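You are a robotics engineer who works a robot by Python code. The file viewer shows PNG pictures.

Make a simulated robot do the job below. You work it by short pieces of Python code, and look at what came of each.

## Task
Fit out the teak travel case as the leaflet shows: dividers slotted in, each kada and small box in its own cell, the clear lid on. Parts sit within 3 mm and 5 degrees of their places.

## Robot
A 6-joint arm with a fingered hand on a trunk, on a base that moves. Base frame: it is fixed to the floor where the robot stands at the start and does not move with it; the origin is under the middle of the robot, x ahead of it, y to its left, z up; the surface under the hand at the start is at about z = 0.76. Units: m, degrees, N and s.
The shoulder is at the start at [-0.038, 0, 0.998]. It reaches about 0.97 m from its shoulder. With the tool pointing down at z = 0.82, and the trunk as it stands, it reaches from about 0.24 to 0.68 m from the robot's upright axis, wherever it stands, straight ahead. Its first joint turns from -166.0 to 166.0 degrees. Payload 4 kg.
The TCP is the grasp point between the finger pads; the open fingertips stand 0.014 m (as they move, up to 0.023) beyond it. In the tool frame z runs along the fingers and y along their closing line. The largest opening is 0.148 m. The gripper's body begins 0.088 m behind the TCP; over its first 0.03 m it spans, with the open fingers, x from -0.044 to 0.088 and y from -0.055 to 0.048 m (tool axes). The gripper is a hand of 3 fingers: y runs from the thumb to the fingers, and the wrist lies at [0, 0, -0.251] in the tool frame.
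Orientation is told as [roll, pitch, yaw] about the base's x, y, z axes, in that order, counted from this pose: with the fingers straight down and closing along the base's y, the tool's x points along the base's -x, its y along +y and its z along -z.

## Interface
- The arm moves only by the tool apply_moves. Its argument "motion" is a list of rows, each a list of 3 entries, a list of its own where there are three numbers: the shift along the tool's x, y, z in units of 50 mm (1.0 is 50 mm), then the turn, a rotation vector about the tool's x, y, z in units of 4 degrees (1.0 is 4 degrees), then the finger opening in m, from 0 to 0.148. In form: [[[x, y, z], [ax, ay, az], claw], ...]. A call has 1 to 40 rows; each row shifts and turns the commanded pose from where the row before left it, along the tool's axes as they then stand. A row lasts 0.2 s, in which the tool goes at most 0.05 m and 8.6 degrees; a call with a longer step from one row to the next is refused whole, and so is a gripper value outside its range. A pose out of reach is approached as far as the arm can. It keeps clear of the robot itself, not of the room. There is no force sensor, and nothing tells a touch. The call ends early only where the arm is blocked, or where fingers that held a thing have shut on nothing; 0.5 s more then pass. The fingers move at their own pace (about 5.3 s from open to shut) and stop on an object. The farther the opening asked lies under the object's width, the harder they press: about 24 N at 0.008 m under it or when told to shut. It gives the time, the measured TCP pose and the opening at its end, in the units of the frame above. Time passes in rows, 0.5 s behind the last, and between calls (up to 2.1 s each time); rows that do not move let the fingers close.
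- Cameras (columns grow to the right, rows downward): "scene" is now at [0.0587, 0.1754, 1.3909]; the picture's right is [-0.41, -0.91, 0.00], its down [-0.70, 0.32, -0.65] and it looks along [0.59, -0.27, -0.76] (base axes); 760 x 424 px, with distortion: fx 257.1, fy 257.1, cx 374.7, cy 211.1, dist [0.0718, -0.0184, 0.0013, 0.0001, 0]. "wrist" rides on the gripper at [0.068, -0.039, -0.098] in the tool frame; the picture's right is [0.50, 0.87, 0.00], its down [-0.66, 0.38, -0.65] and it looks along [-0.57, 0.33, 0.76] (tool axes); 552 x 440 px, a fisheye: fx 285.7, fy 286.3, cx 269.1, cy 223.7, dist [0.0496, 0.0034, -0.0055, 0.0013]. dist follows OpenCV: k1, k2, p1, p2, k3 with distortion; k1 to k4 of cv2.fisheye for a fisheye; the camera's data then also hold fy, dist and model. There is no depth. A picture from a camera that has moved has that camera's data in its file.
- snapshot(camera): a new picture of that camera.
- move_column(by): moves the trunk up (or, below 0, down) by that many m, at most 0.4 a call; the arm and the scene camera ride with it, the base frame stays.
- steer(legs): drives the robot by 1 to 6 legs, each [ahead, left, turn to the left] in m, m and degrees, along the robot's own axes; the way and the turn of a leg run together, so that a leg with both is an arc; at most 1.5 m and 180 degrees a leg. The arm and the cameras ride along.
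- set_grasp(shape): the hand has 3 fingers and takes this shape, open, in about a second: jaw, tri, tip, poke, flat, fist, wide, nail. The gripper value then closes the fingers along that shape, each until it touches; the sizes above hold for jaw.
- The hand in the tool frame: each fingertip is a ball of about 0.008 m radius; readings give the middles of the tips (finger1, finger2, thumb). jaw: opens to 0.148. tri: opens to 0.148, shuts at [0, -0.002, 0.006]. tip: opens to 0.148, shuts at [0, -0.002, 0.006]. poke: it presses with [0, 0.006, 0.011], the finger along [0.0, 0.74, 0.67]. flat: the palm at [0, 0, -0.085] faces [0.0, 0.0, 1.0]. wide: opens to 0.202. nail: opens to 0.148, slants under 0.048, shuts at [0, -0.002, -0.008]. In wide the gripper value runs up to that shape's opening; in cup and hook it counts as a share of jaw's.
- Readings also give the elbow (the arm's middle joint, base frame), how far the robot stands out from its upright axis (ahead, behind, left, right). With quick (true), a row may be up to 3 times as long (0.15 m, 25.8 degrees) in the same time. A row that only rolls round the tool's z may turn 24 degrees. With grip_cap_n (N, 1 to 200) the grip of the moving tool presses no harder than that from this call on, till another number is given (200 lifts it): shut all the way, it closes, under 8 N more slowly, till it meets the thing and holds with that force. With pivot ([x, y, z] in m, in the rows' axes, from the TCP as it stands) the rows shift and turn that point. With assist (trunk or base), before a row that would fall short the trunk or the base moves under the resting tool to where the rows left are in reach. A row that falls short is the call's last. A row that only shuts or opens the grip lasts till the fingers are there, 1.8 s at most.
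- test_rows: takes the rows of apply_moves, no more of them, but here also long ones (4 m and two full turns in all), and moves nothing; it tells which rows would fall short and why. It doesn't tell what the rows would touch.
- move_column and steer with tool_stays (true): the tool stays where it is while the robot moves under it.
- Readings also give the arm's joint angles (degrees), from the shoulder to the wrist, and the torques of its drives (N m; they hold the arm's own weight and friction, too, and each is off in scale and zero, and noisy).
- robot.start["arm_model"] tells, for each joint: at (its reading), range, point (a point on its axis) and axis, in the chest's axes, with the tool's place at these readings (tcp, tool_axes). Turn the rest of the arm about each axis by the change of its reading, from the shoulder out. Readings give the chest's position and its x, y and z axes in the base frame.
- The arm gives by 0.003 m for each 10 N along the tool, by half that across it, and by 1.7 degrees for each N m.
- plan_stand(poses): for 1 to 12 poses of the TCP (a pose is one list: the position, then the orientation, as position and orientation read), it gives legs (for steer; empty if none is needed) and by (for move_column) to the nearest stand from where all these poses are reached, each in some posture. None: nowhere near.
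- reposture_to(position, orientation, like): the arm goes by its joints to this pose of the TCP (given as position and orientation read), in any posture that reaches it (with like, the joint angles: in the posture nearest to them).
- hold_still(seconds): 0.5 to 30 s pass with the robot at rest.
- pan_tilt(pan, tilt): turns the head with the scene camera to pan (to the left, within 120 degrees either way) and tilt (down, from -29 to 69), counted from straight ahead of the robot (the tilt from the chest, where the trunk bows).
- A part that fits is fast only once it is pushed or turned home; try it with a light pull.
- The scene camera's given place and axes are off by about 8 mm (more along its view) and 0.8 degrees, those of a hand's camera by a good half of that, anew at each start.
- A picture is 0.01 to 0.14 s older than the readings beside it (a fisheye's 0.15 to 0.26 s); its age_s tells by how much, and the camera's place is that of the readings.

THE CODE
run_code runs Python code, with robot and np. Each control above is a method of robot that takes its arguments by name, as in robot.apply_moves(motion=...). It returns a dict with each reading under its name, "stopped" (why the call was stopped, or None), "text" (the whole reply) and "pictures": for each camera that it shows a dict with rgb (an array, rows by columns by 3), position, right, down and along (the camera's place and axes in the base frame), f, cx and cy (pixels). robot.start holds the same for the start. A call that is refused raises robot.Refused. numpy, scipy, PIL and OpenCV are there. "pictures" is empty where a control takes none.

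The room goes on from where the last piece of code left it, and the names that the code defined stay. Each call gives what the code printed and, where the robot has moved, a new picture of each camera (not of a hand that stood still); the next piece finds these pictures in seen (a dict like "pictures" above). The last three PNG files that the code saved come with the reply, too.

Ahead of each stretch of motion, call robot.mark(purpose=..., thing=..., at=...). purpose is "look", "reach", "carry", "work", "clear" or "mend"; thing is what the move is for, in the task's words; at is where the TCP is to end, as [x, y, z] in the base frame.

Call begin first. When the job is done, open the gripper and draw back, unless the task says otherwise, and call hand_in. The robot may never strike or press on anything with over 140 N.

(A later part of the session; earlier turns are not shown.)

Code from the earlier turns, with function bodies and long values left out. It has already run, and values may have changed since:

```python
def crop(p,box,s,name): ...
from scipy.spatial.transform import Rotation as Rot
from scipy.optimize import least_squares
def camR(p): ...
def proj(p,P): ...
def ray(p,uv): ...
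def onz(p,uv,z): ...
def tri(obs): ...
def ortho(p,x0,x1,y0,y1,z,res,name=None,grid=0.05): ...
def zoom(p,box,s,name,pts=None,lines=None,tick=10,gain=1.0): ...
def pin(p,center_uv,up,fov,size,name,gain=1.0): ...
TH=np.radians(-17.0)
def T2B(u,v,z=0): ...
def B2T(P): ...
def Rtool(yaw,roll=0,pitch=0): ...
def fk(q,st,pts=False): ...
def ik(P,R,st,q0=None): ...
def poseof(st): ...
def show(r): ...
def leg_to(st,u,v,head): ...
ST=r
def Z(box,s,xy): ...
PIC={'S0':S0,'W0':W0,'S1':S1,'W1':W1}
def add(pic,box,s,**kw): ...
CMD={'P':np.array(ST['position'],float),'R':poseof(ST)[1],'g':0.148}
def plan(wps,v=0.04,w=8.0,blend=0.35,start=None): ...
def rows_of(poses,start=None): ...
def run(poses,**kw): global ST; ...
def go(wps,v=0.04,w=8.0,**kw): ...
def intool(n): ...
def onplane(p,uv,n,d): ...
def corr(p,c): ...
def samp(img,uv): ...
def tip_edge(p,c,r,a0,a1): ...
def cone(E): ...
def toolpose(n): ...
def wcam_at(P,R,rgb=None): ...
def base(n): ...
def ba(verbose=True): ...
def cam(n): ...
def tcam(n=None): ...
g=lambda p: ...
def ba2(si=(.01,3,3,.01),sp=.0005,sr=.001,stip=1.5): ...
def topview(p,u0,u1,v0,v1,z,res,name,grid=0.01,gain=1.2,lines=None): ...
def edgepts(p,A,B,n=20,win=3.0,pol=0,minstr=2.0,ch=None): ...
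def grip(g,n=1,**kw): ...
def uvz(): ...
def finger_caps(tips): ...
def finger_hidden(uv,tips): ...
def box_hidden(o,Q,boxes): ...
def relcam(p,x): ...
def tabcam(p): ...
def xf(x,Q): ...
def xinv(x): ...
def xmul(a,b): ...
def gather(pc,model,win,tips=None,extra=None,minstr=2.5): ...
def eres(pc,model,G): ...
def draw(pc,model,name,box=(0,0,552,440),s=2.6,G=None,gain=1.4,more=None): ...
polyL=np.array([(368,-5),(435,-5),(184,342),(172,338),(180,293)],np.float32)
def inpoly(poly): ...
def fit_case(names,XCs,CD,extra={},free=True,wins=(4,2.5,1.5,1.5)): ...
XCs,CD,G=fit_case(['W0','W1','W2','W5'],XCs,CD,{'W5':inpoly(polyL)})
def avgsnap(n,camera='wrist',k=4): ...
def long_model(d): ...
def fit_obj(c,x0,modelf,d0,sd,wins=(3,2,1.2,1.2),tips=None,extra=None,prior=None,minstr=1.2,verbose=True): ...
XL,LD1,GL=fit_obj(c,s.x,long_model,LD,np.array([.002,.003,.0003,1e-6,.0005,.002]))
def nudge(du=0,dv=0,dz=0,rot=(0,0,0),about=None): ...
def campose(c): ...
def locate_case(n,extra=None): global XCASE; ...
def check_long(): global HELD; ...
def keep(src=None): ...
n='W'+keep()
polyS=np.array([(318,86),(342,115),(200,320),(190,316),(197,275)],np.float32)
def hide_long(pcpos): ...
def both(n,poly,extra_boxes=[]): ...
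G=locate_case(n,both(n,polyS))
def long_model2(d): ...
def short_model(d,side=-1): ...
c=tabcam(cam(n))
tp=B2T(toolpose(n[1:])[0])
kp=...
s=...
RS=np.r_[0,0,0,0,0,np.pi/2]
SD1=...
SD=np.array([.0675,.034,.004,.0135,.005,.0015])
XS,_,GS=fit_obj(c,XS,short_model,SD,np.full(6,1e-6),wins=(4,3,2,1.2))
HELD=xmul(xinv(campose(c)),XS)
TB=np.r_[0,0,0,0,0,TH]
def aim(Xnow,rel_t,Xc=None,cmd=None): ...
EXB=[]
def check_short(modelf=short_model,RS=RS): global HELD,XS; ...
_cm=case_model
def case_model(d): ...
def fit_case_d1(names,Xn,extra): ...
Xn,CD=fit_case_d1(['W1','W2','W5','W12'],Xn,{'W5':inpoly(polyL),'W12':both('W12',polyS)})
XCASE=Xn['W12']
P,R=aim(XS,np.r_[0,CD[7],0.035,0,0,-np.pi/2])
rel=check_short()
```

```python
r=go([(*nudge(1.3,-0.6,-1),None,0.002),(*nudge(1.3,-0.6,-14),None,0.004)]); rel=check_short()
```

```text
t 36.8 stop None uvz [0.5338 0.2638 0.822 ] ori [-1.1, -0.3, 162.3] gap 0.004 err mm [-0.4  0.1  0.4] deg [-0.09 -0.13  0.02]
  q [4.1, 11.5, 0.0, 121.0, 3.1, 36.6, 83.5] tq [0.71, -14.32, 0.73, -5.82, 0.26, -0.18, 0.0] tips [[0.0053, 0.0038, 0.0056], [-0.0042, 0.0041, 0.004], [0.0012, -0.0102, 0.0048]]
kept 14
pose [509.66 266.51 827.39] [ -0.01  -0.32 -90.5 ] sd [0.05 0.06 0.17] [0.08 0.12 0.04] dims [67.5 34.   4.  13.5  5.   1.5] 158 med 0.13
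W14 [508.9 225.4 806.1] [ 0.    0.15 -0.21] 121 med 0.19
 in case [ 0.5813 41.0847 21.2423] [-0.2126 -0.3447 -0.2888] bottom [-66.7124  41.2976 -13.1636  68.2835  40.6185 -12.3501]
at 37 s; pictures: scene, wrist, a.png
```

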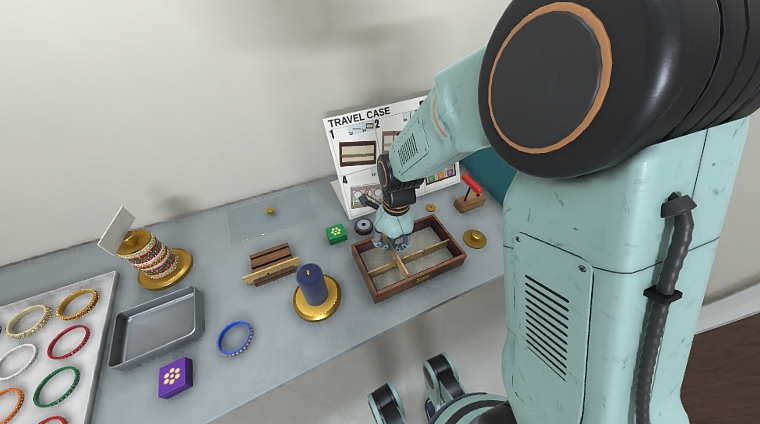

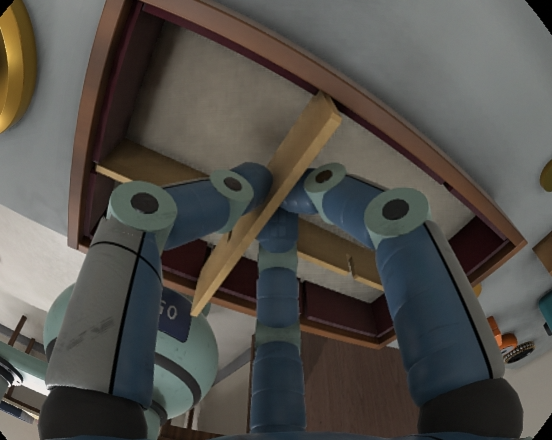

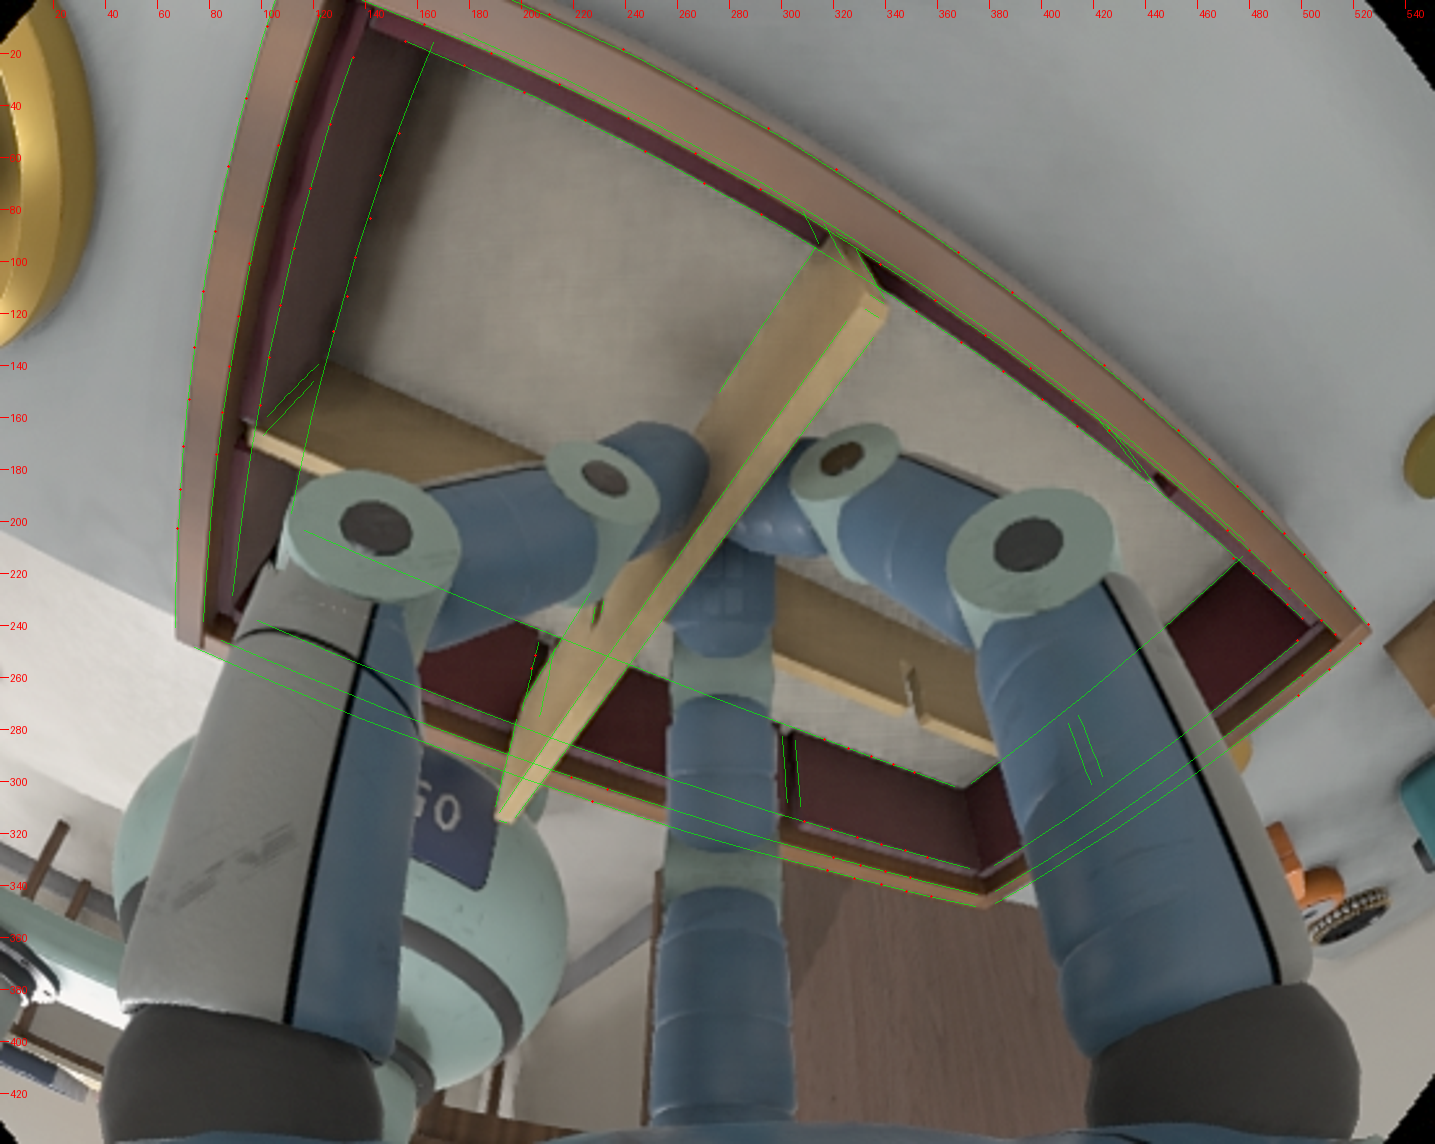

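```python
robot.mark(purpose='work',thing='first short divider',at=nudge(-0.5,-0.6,-28)[0].tolist())
P0,R0=nudge(-0.5,-0.6,-28)
r=go([(*nudge(-0.5,-0.6,-5),None,0.005),(*nudge(-0.5,-0.6,-32.5),None,0.005)]); rel=check_short()
```

```text
t 38.9 stop None uvz [0.5338 0.2633 0.7972] ori [-1.1, -0.1, 162.4] gap 0.0053 err mm [0.1 0.1 8.1] deg [-0.15 -0.32  0.12]
  q [4.1, 14.5, 0.0, 121.7, 3.6, 32.6, 82.9] tq [2.06, -4.14, 0.6, 0.39, -0.22, -0.42, -0.03] tips [[0.0053, 0.0038, 0.0056], [-0.0053, 0.0044, 0.0037], [0.0001, -0.0091, 0.0042]]
kept 15
pose [508.77 261.99 794.47] [ -9.72   6.74 -92.15] sd [0.09 0.17 0.49] [0.28 0.41 0.1 ] dims [67.5 34.   4.  13.5  5.   1.5] 100 med 0.35
W15 [509.  224.2 806.8] [ 0.01  0.33 -0.19] 128 med 0.16
 in case [ -0.3044  37.7747 -12.295 ] [-1.9057 10.0783 -2.2527] bottom [-72.6804  39.6034 -33.989   60.1329  33.9315 -57.5146]
at 39 s; pictures: scene, wrist, a.png
```

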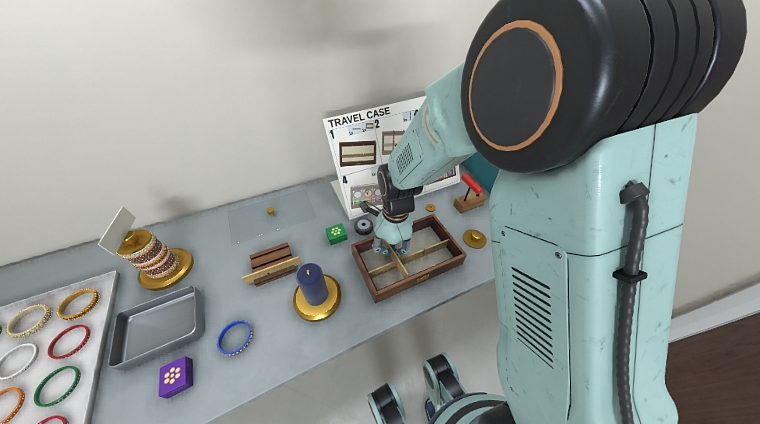

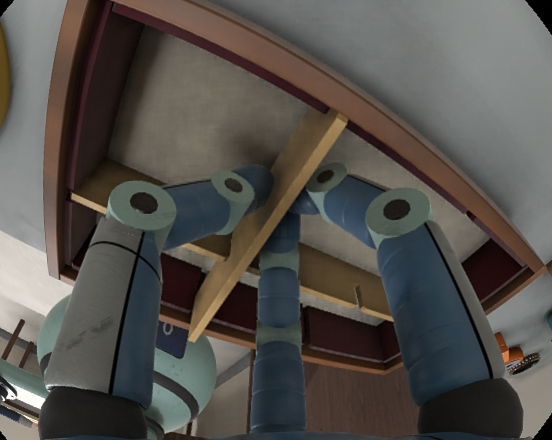

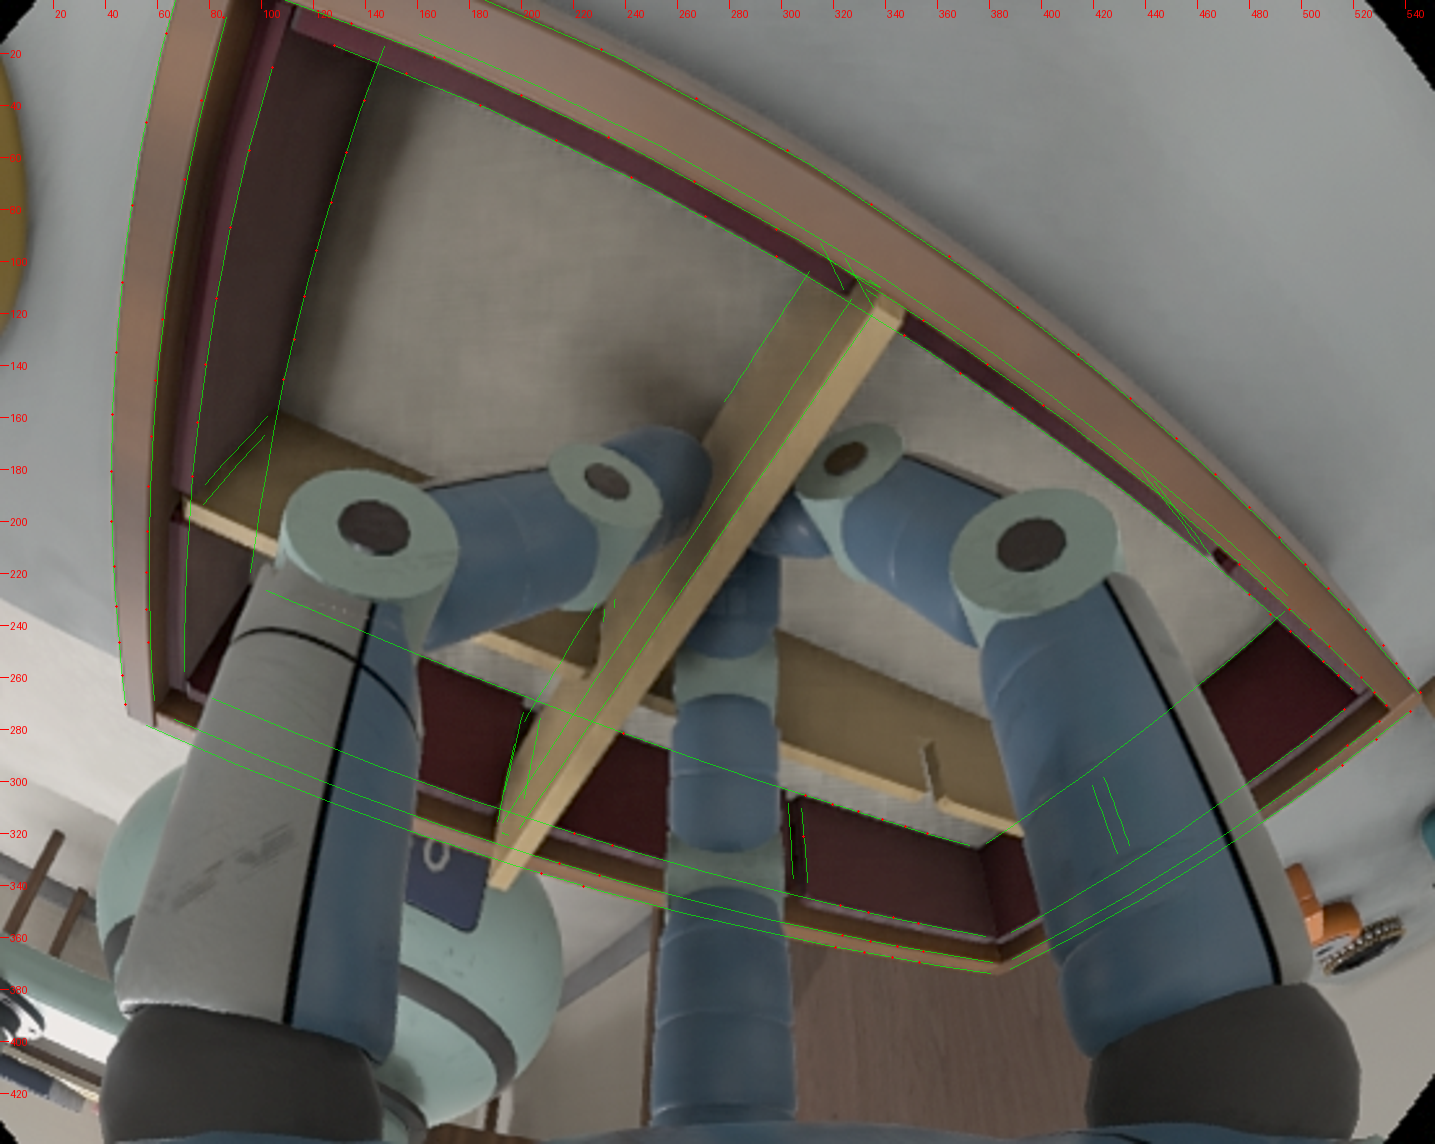

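```python
n='W15'; c=tabcam(cam(n))
kp=[((.002,-.066,0),(195,341.5)),((-.002,-.066,0),(188,339)),((.002,.066,0),(346.5,123)),((-.002,.066,0),(335.5,116.5))]
s=least_squares(lambda x:np.r_[np.concatenate([proj(relcam(c,xmul(XCASE,xmul(x,xinv(RS)))),np.array(P))-uv for P,uv in kp]),x[3]*300,(x[1]-.0405)*1000],np.r_[0,.0405,0,0,0,0]); print(s.x[:3]*1000,np.degrees(s.x[3:]),s.fun)
XS,_,GS=fit_obj(c,xmul(XCASE,xmul(s.x,xinv(RS))),short_model,SD,np.full(6,1e-6),wins=(2,1.5,1.2)); rel=xmul(xinv(XCASE),XS)
print(' in case',rel[:3]*1000,np.degrees(xmul(rel,RS)[3:]),'bottom',xf(rel,np.array([[0,-SD[0],-SD[1]],[0,SD[0],-SD[1]]])).ravel()*1000)
print('notch mouth',xf(rel,np.array([[0,-.016,-.034],[0,-.011,-.034]])).ravel()*1000,'top corners',xf(rel,np.array([[0,-SD[0],0],[0,SD[0],0]])).ravel()*1000)
draw(relcam(c,XS),short_model(SD),'a.png',box=(160,80,380,360),s=4.5,G=GS)
zoom(PIC[n],(170,220,280,355),9,'b.png',gain=1.8)
zoom(PIC['S15'],(345,215,470,305),10,'c.png',gain=1.2)
```

```text
[ 2.3312 40.5533  7.4737] [-0.0008  4.678   0.4702] [-0.0674 -0.2188  0.0877  0.2235 -0.1242  0.1422  0.123  -0.1389 -0.0039  0.0533]
pose [511.17 264.48 813.59] [ -4.55   4.85 -90.11] sd [0.06 0.1  0.25] [0.11 0.2  0.06] dims [67.5 34.   4.  13.5  5.   1.5] 150 med 0.13
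 in case [ 1.9715 40.2702  6.8404] [ 0.1678  5.647  -0.0103] bottom [-68.5465  40.3723 -20.3525  65.7984  40.3676 -33.6363]
notch mouth [-17.2964  40.3705 -25.42   -12.3206  40.3703 -25.912 ] top corners [-65.2009  40.2725  13.4824  69.1439  40.2679   0.1985]
at 39 s; pictures: a.png, b.png, c.png
```

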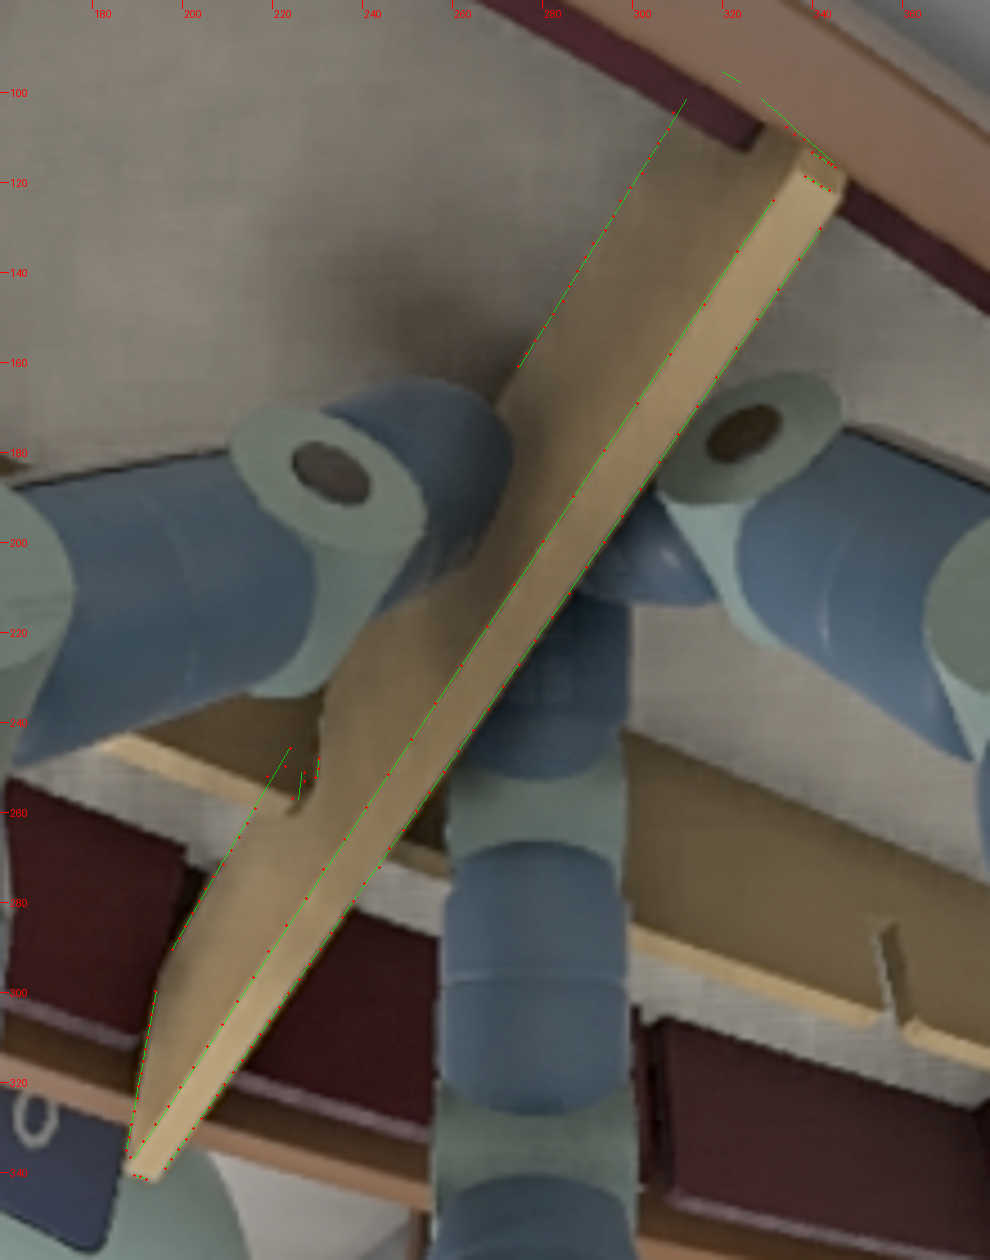

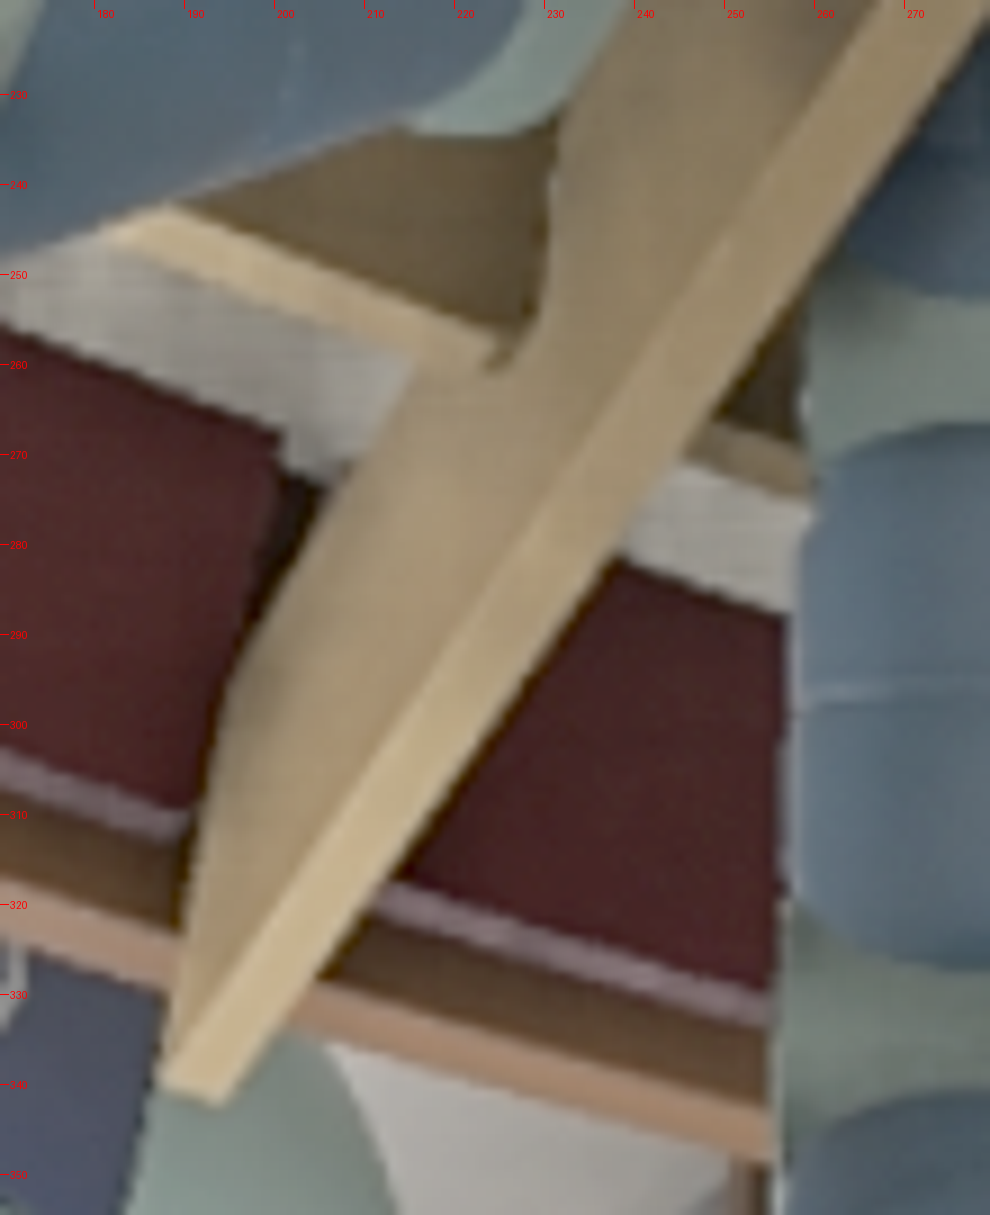

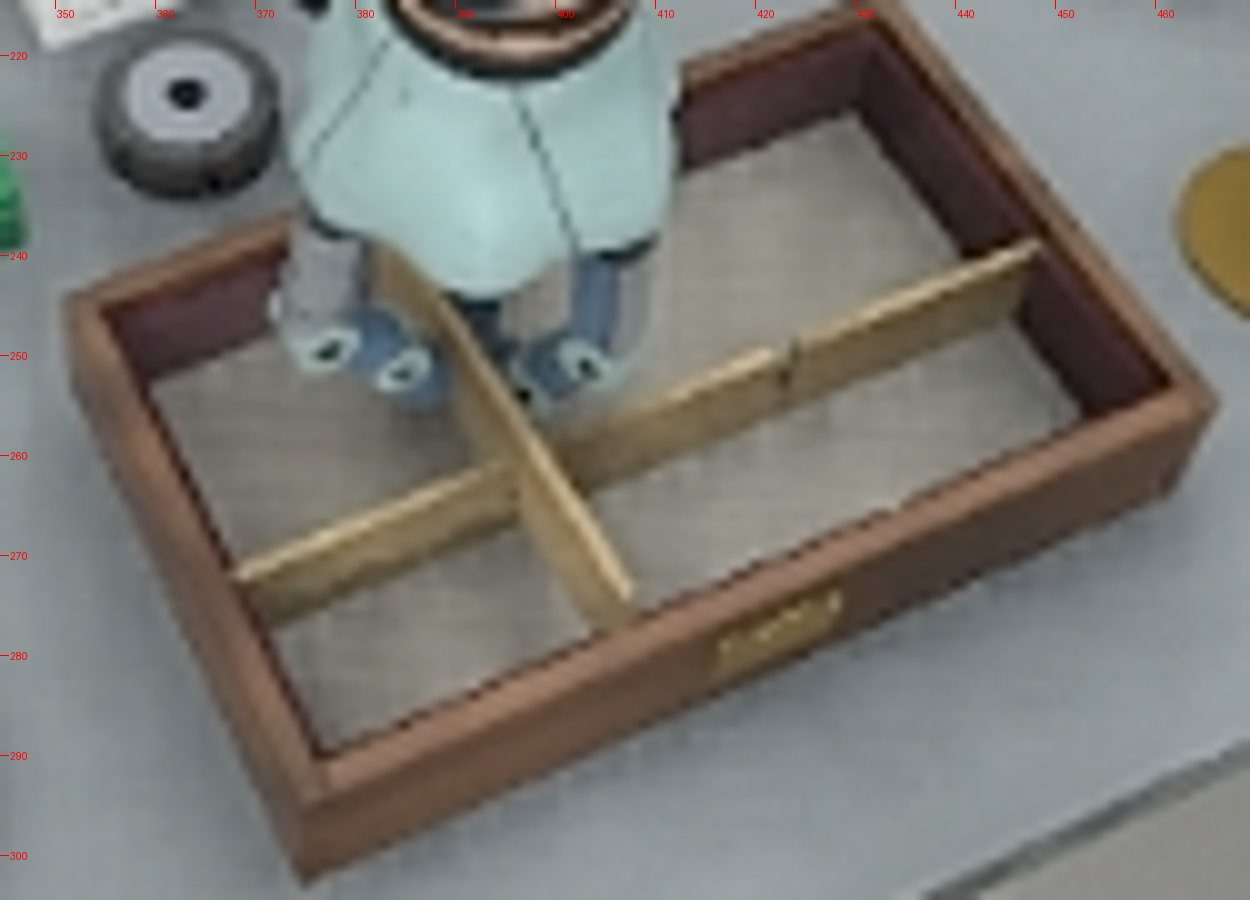

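```python
HELD=xmul(xinv(campose(c)),XS)
free={'P':CMD['P']+[0,0,0.0078],'R':CMD['R']}
P,R=aim(XS,np.r_[0.0005,CD[7],0.0125,0,0,-np.pi/2],cmd=free); print(B2T(P-free['P'])*1000)
robot.mark(purpose='mend',thing='first short divider',at=P.tolist())
r=go([(free['P'],None,None,0.005),(P,R,None,0.004)],w=2.0); rel=check_short()
```

```text
[0.0921 0.0175 7.9706]
t 40.7 stop None uvz [0.5338 0.2633 0.803 ] ori [-0.9, 5.3, 162.2] gap 0.0051 err mm [ 0.1  0.1 -1.9] deg [-0.16 -0.06 -0.11]
  q [4.3, 11.3, 0.0, 126.4, 4.7, 25.9, 81.7] tq [0.66, -14.8, 0.65, -4.96, 0.0, -0.19, 0.04] tips [[0.0053, 0.0048, 0.0046], [-0.0053, 0.0044, 0.0037], [0.0001, -0.0091, 0.0042]]
kept 16
pose [510.32 265.08 817.8 ] [ -1.86   1.7  -90.63] sd [0.03 0.06 0.15] [0.08 0.12 0.04] dims [67.5 34.   4.  13.5  5.   1.5] 158 med 0.11
W16 [509.7 225.3 807.1] [-0.2  -0.14 -0.23] 124 med 0.14
 in case [ 0.5125 39.7206 10.8129] [ 0.0918  2.4076 -0.4139] bottom [-68.3542  40.2654 -20.3212  66.5231  39.2951 -25.993 ]
at 41 s; pictures: scene, wrist, a.png
```

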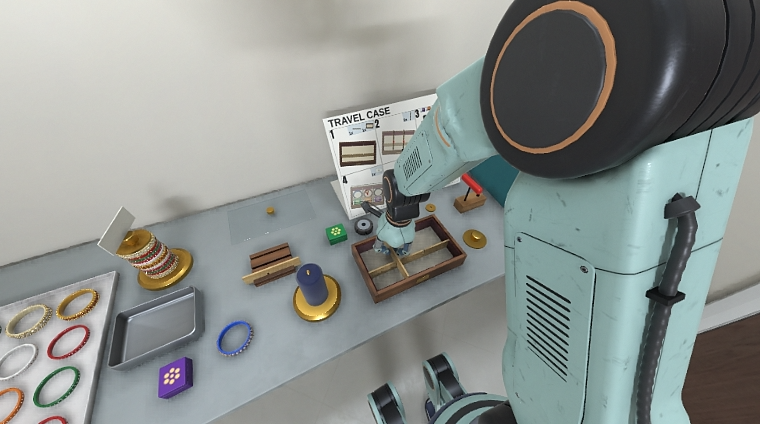

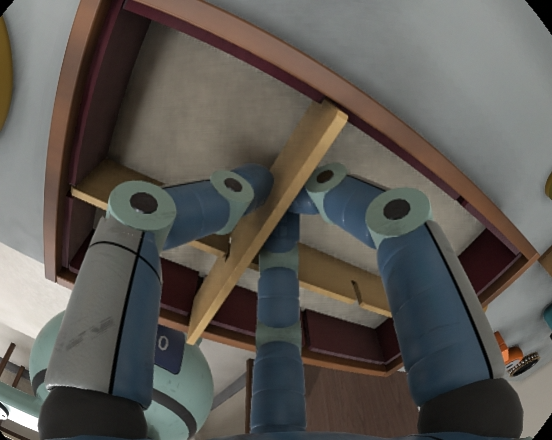

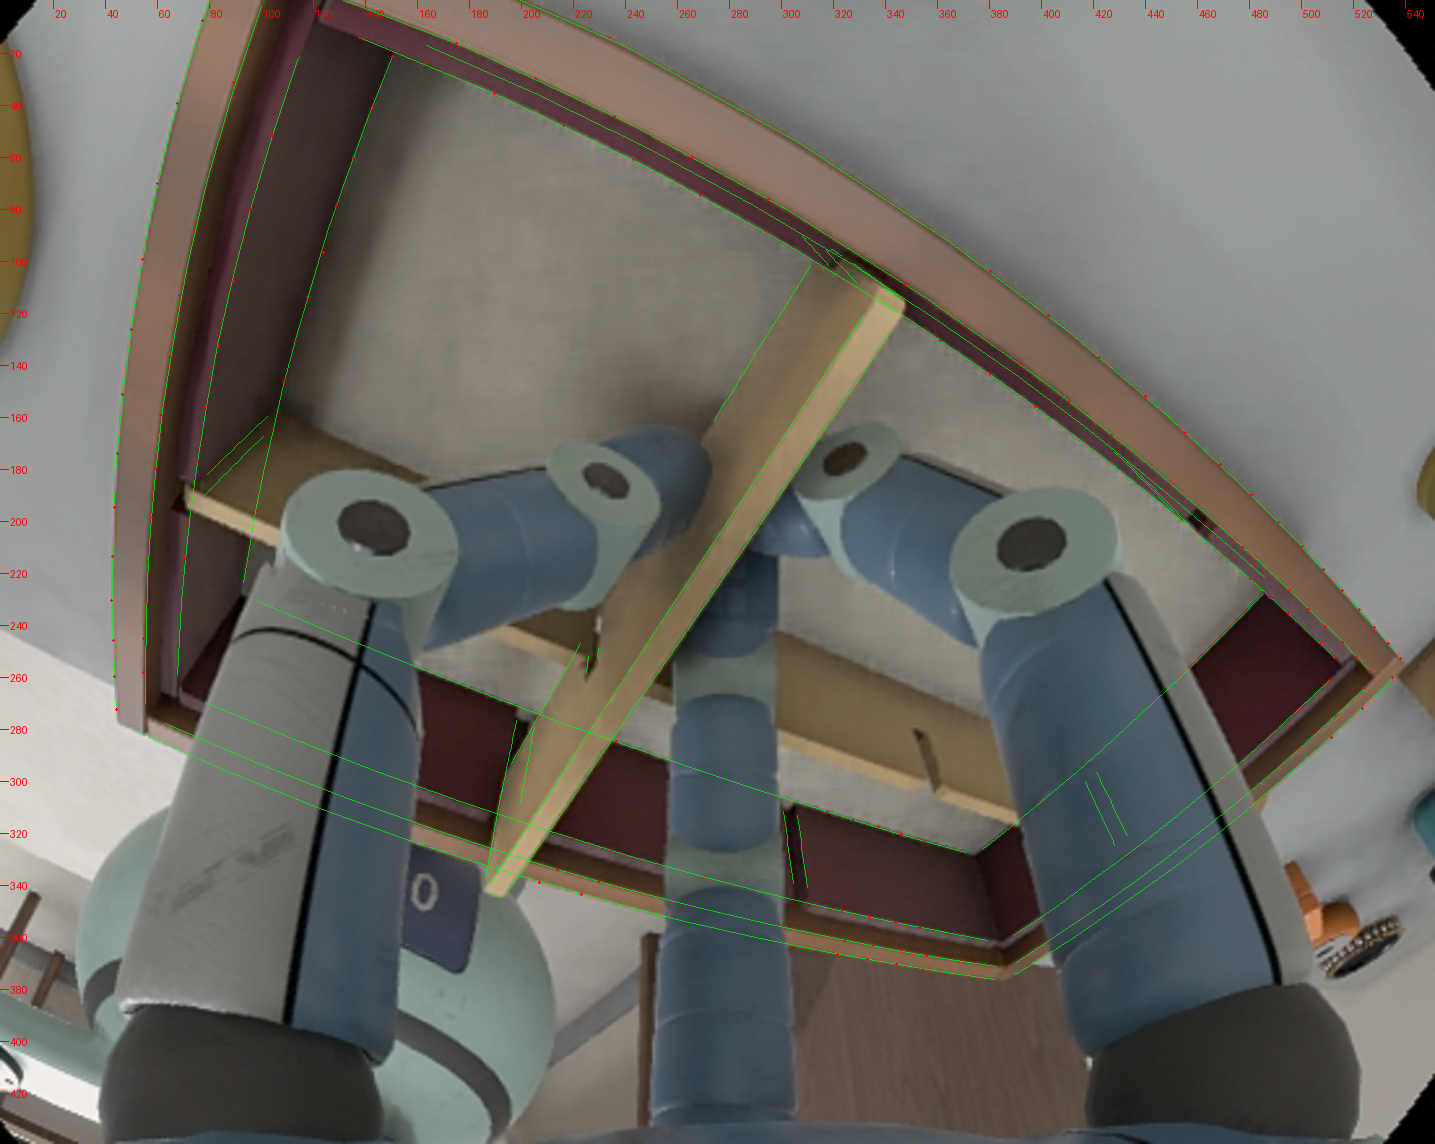

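```python
XC0=np.r_[0.5097,0.2248,0.8067,0,0,np.radians(-0.22)]
def C2B(a,b,z): return T2B(*xf(XC0,np.array([a,b,z])/1000.))
robot.mark(purpose='mend',thing='first short divider',at=C2B(-5,56.8,7).tolist())
P=CMD['P']; ps=[(P,CMD['R'],0.02)]
ps+=plan([(P+[0,0,0.022],None,0.034,0.012),(C2B(15,45,38),Rtool(-197.2),0.05,0.012),(C2B(-5,56.8,36),None,None,0.012),(C2B(-5,56.8,31),None,None,0.008)],w=3,start={**CMD,'g':0.02})
r=run(ps)
def check_placed(rel0,modelf=short_model,RS=RS,exb=None):
    global XS
    n='W'+keep(); avgsnap(n); c=tabcam(cam(n)); b=rel0[1]
    G=locate_case(n,both(n,None,EXB+[((-.069,b-.003,-.045),(.069,b+.003,rel0[2]+.004))]))
    tp=xf(xinv(XCASE),B2T(toolpose(n[1:])[0])); P,R=toolpose(n[1:]); print(' tcp in case',tp*1000,'tips',(xf(xinv(XCASE),B2T(P+np.array(ST['fingertips'])@R.T))*1000).round(1).tolist())
    draw(relcam(c,XCASE),case_model(CD),'a.png',G=G,more=[xf(rel0,np.array(s[:2])) for s in modelf(SD)[0]]); return n
n=check_placed(rel)
```

```text
t 43.6 stop None uvz [0.5046 0.2806 0.8377] ori [0.2, 0.3, 162.7] gap 0.0487 err mm [-0.3 -1.  -0. ] deg [-0.28 -0.23 -0.1 ]
  q [0.9, 5.8, 0.0, 126.9, 0.0, 35.6, 88.7] tq [0.92, -12.86, 0.54, -5.83, 0.28, -0.11, -0.03] tips [[0.0279, 0.0165, 0.0058], [-0.0286, 0.0177, 0.0063], [-0.0003, -0.0332, 0.0068]]
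kept 17
W17 [509.1 224.3 805.5] [-0.02  0.33 -0.28] 176 med 0.13
 tcp in case [-5.7494 55.7109 31.3239] tips [[22.2, 39.2, 25.9], [-34.3, 38.0, 24.7], [-6.0, 88.9, 24.4]]
at 44 s; pictures: scene, wrist, a.png
```

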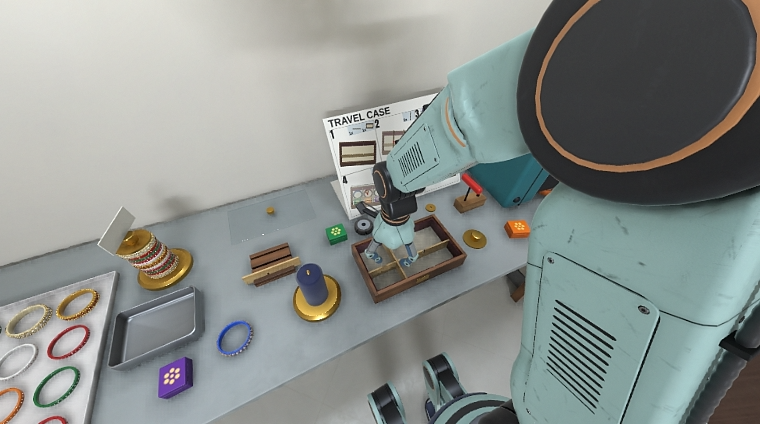

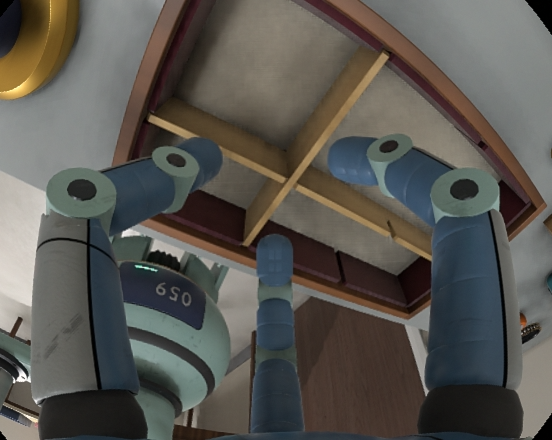

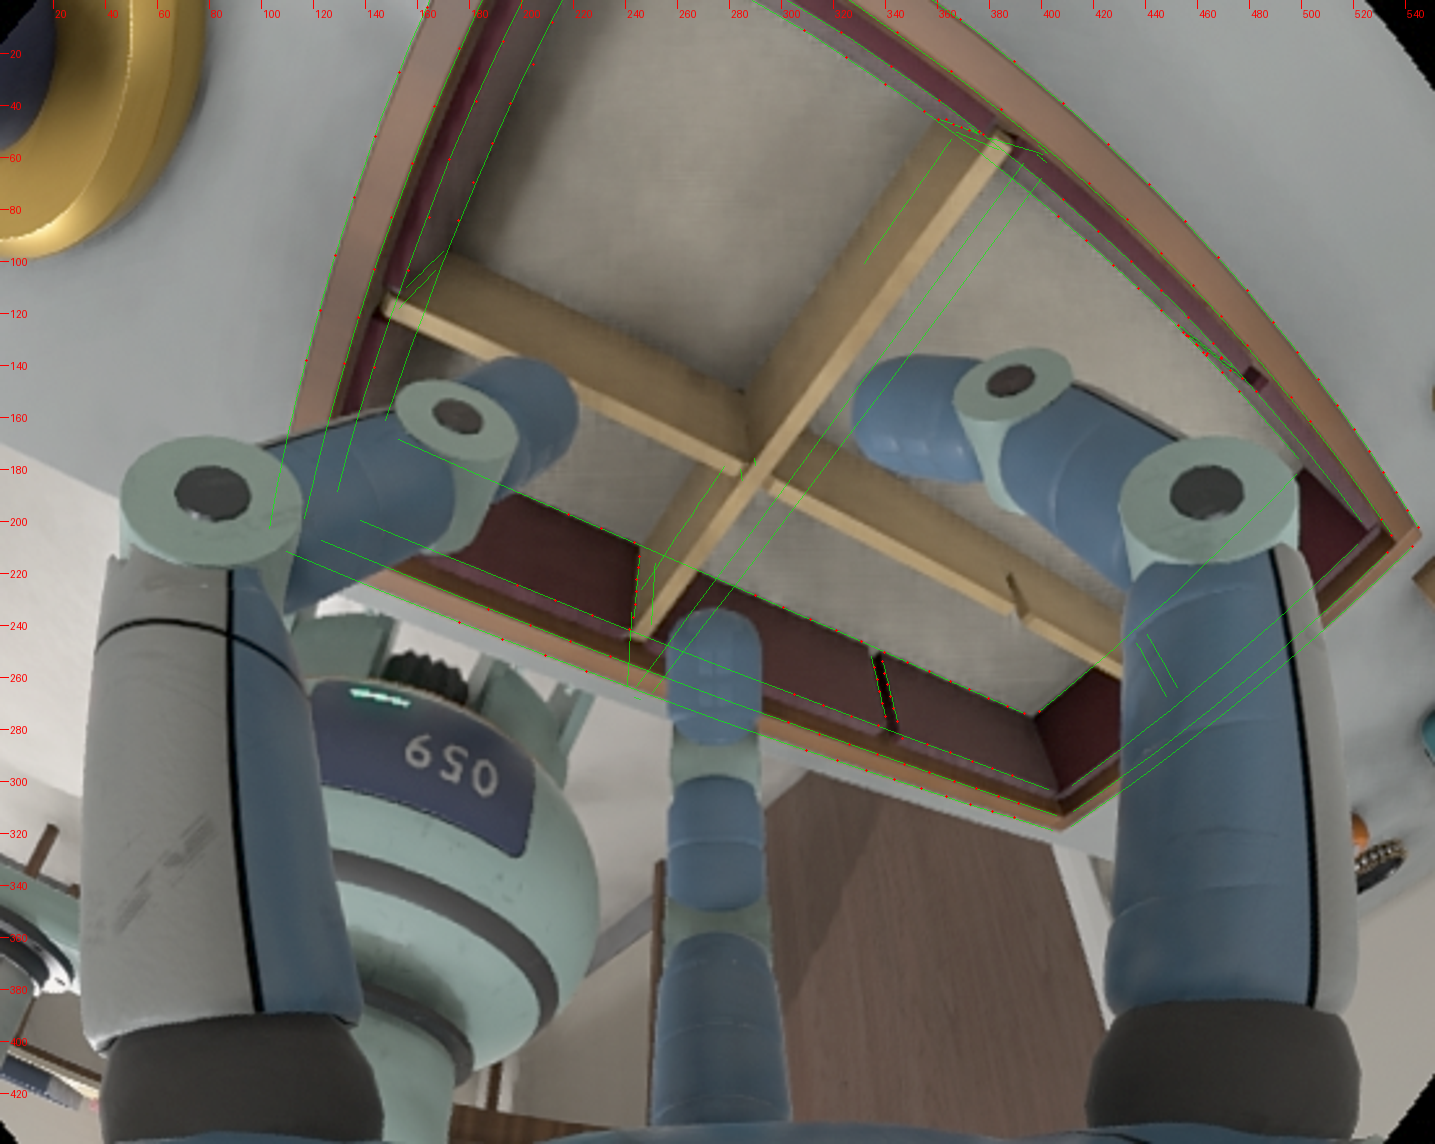

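```python
def top_model(d):
    L,H,t=d[:3]; h=t/2
    return [((h,-L+.006,0),(h,L-.004,0),50),((-h,-L+.006,0),(-h,L-.004,0),30),((-h,-L+.006,-H),(-h,L-.006,-H),30)],[]
c=tabcam(cam(n)); X,_,_=fit_obj(c,xmul(XCASE,np.r_[0,CD[7],-.0068,0,0,-np.pi/2]),top_model,SD,np.full(6,1e-6),prior=np.r_[1e-5,1e-4,1,1,1e-3,1e-4]); rel=xmul(xinv(XCASE),X); print(rel[:3]*1000,np.degrees(xmul(rel,RS)[3:]))
robot.mark(purpose='work',thing='first short divider',at=nudge(0,1.7,-24)[0].tolist())
r=go([(*nudge(1,1.7,-18),None,0.012),(*nudge(1,1.7,-28.5),None,0.004)])
n=check_placed(rel)
c=tabcam(cam(n)); X,_,_=fit_obj(c,xmul(XCASE,np.r_[0,CD[7],-.0068,0,0,-np.pi/2]),top_model,SD,np.full(6,1e-6),prior=np.r_[1e-5,1e-4,1,1,1e-3,1e-4],tips=ST['fingertips']); rel=xmul(xinv(XCASE),X); print(rel[:3]*1000,np.degrees(xmul(rel,RS)[3:]))
```

```text
pose [509.25 264.59 798.57] [ -0.03  -0.39 -90.28] sd [0.01 0.11 0.28] [0.1  0.09 0.01] dims [67.5 34.   4.  13.5  5.   1.5] 110 med 0.12
[ 0.0008 40.2817 -6.9055] [-0.2437 -0.5682 -0.0012]
t 45.6 stop None uvz [0.5058 0.2809 0.8167] ori [0.7, 0.2, 162.5] gap 0.0504 err mm [-0.2 -2.4  7.5] deg [-0.73  0.02 -0.3 ]
  q [0.4, 8.8, 0.0, 127.2, -0.9, 32.6, 90.2] tq [0.54, -5.42, 0.68, -1.72, 0.39, -0.71, -0.04] tips [[0.0291, 0.0158, 0.0055], [-0.0292, 0.0164, 0.0056], [-0.0003, -0.0332, 0.0068]]
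kept 18
W18 [510.2 223.3 807.5] [ 0.09  0.51 -0.39] 155 med 0.16
 tcp in case [-4.4555 57.2622  9.0281] tips [[24.7, 41.3, 4.1], [-33.6, 40.9, 3.2], [-4.6, 90.4, 1.8]]
pose [510.4  263.58 800.  ] [ -0.1   -0.44 -90.39] sd [0.01 0.1  0.21] [0.09 0.09 0.01] dims [67.5 34.   4.  13.5  5.   1.5] 71 med 0.08
[ 0.0071 40.2997 -7.58  ] [-0.4289 -0.7306 -0.0014]
at 46 s; pictures: scene, wrist, a.png
```

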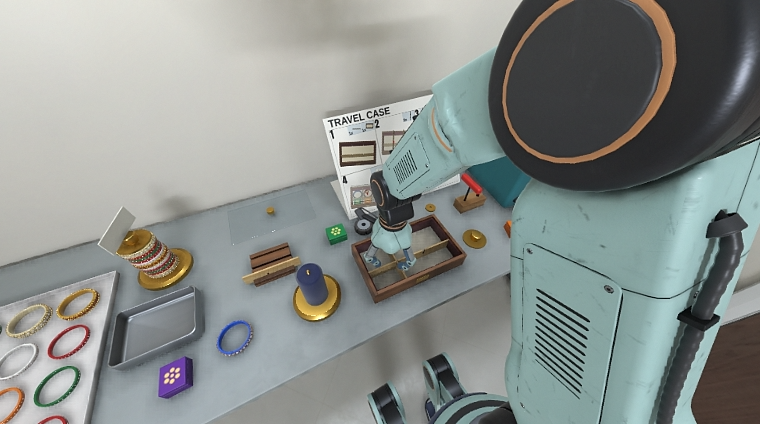

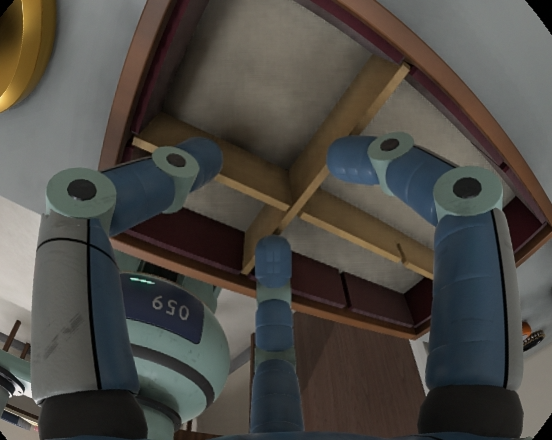

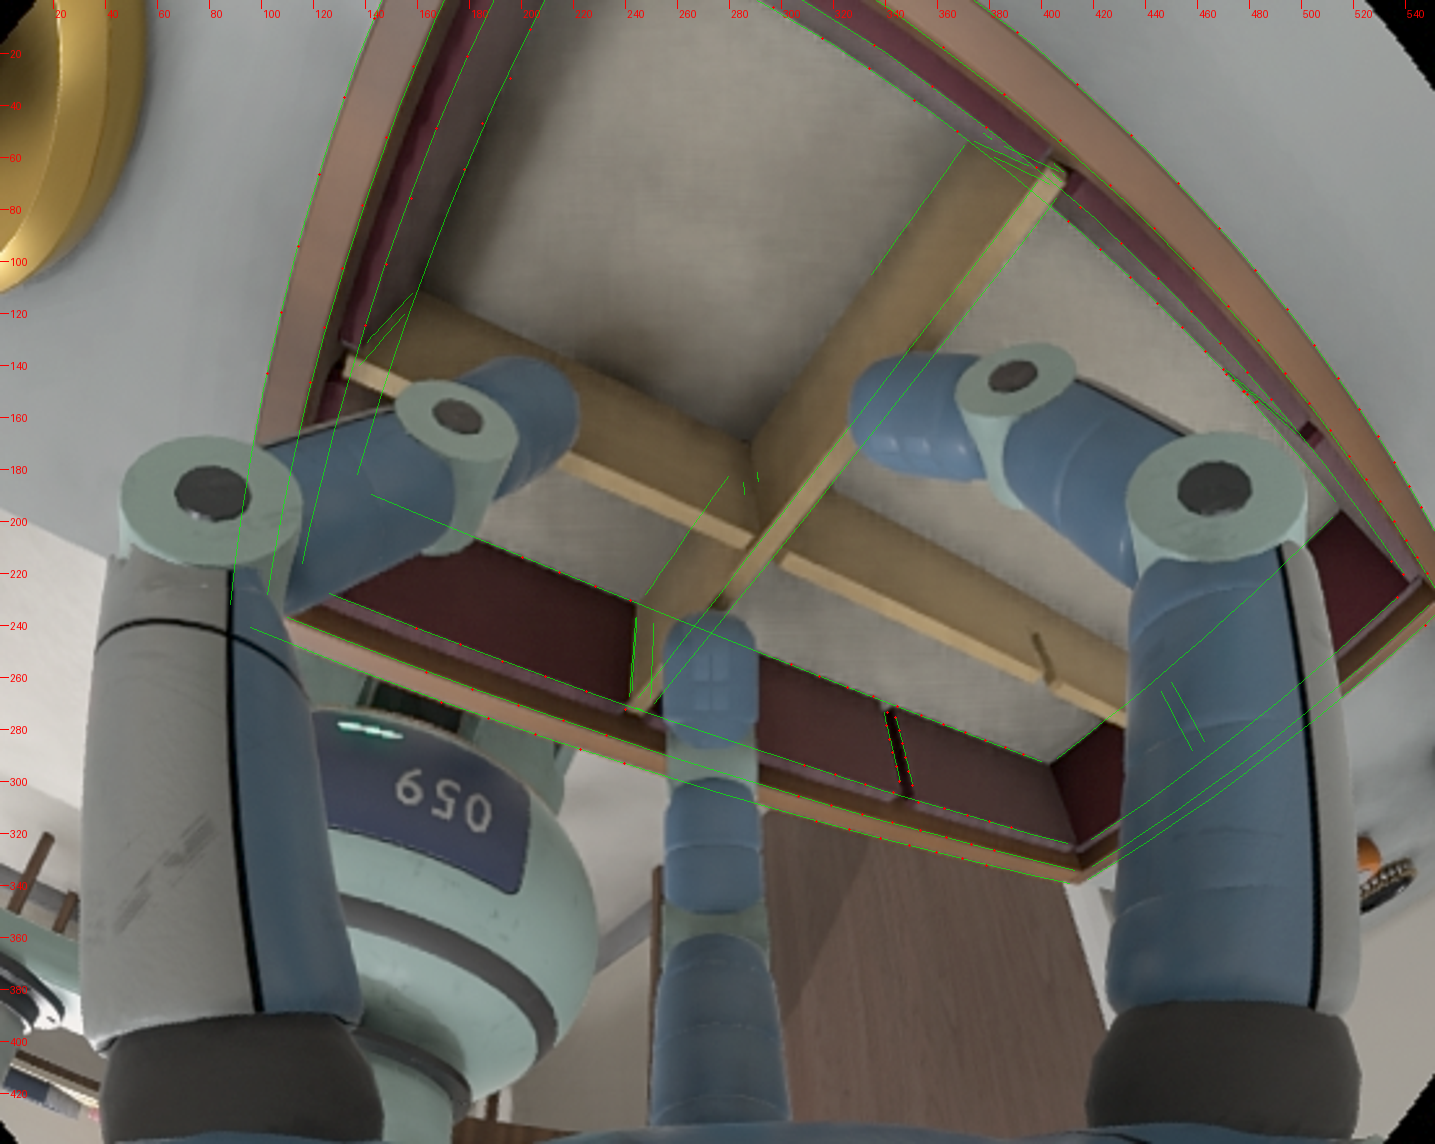

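```python
EXB=[((-.069,CD[7]-.003,-.045),(.069,CD[7]+.003,-.006))]
robot.mark(purpose='reach',thing='second short divider',at=T2B(0.620,0.538,0.797).tolist())
r=go([(CMD['P']+[0,0,0.025],None,0.05,0.02),(T2B(0.53,0.30,0.86),Rtool(-185),0.0165,0.03),(T2B(0.615,0.40,0.868),Rtool(-140),None,0.04),(T2B(0.620,0.528,0.858),Rtool(-107.3),None,0.04),(T2B(0.620,0.538,0.826),None,None,0.02)])
n=keep(); c=cam('W'+n); print(B2T(toolpose(n)[0]),uvz())
topview(c,0.59,0.70,0.46,0.66,0.7995,0.00015,'a.png')
```

```text
t 49.5 stop None uvz [0.6182 0.5382 0.8258] ori [0.0, -0.2, -107.3] gap 0.0155 err mm [-1.8  0.2 -0.2] deg [-0.19  0.06 -0.  ]
  q [-28.3, 28.7, 0.0, 90.6, -7.1, 51.0, 32.1] tq [-1.0, -20.33, 0.42, -6.87, 0.26, -0.26, 0.02] tips [[0.0138, 0.0079, 0.0057], [-0.014, 0.0078, 0.0058], [0.0004, -0.0159, 0.006]]
kept 19
[0.6183 0.5379 0.8258] [0.62  0.538 0.826]
at 49 s; pictures: scene, wrist, a.png
```

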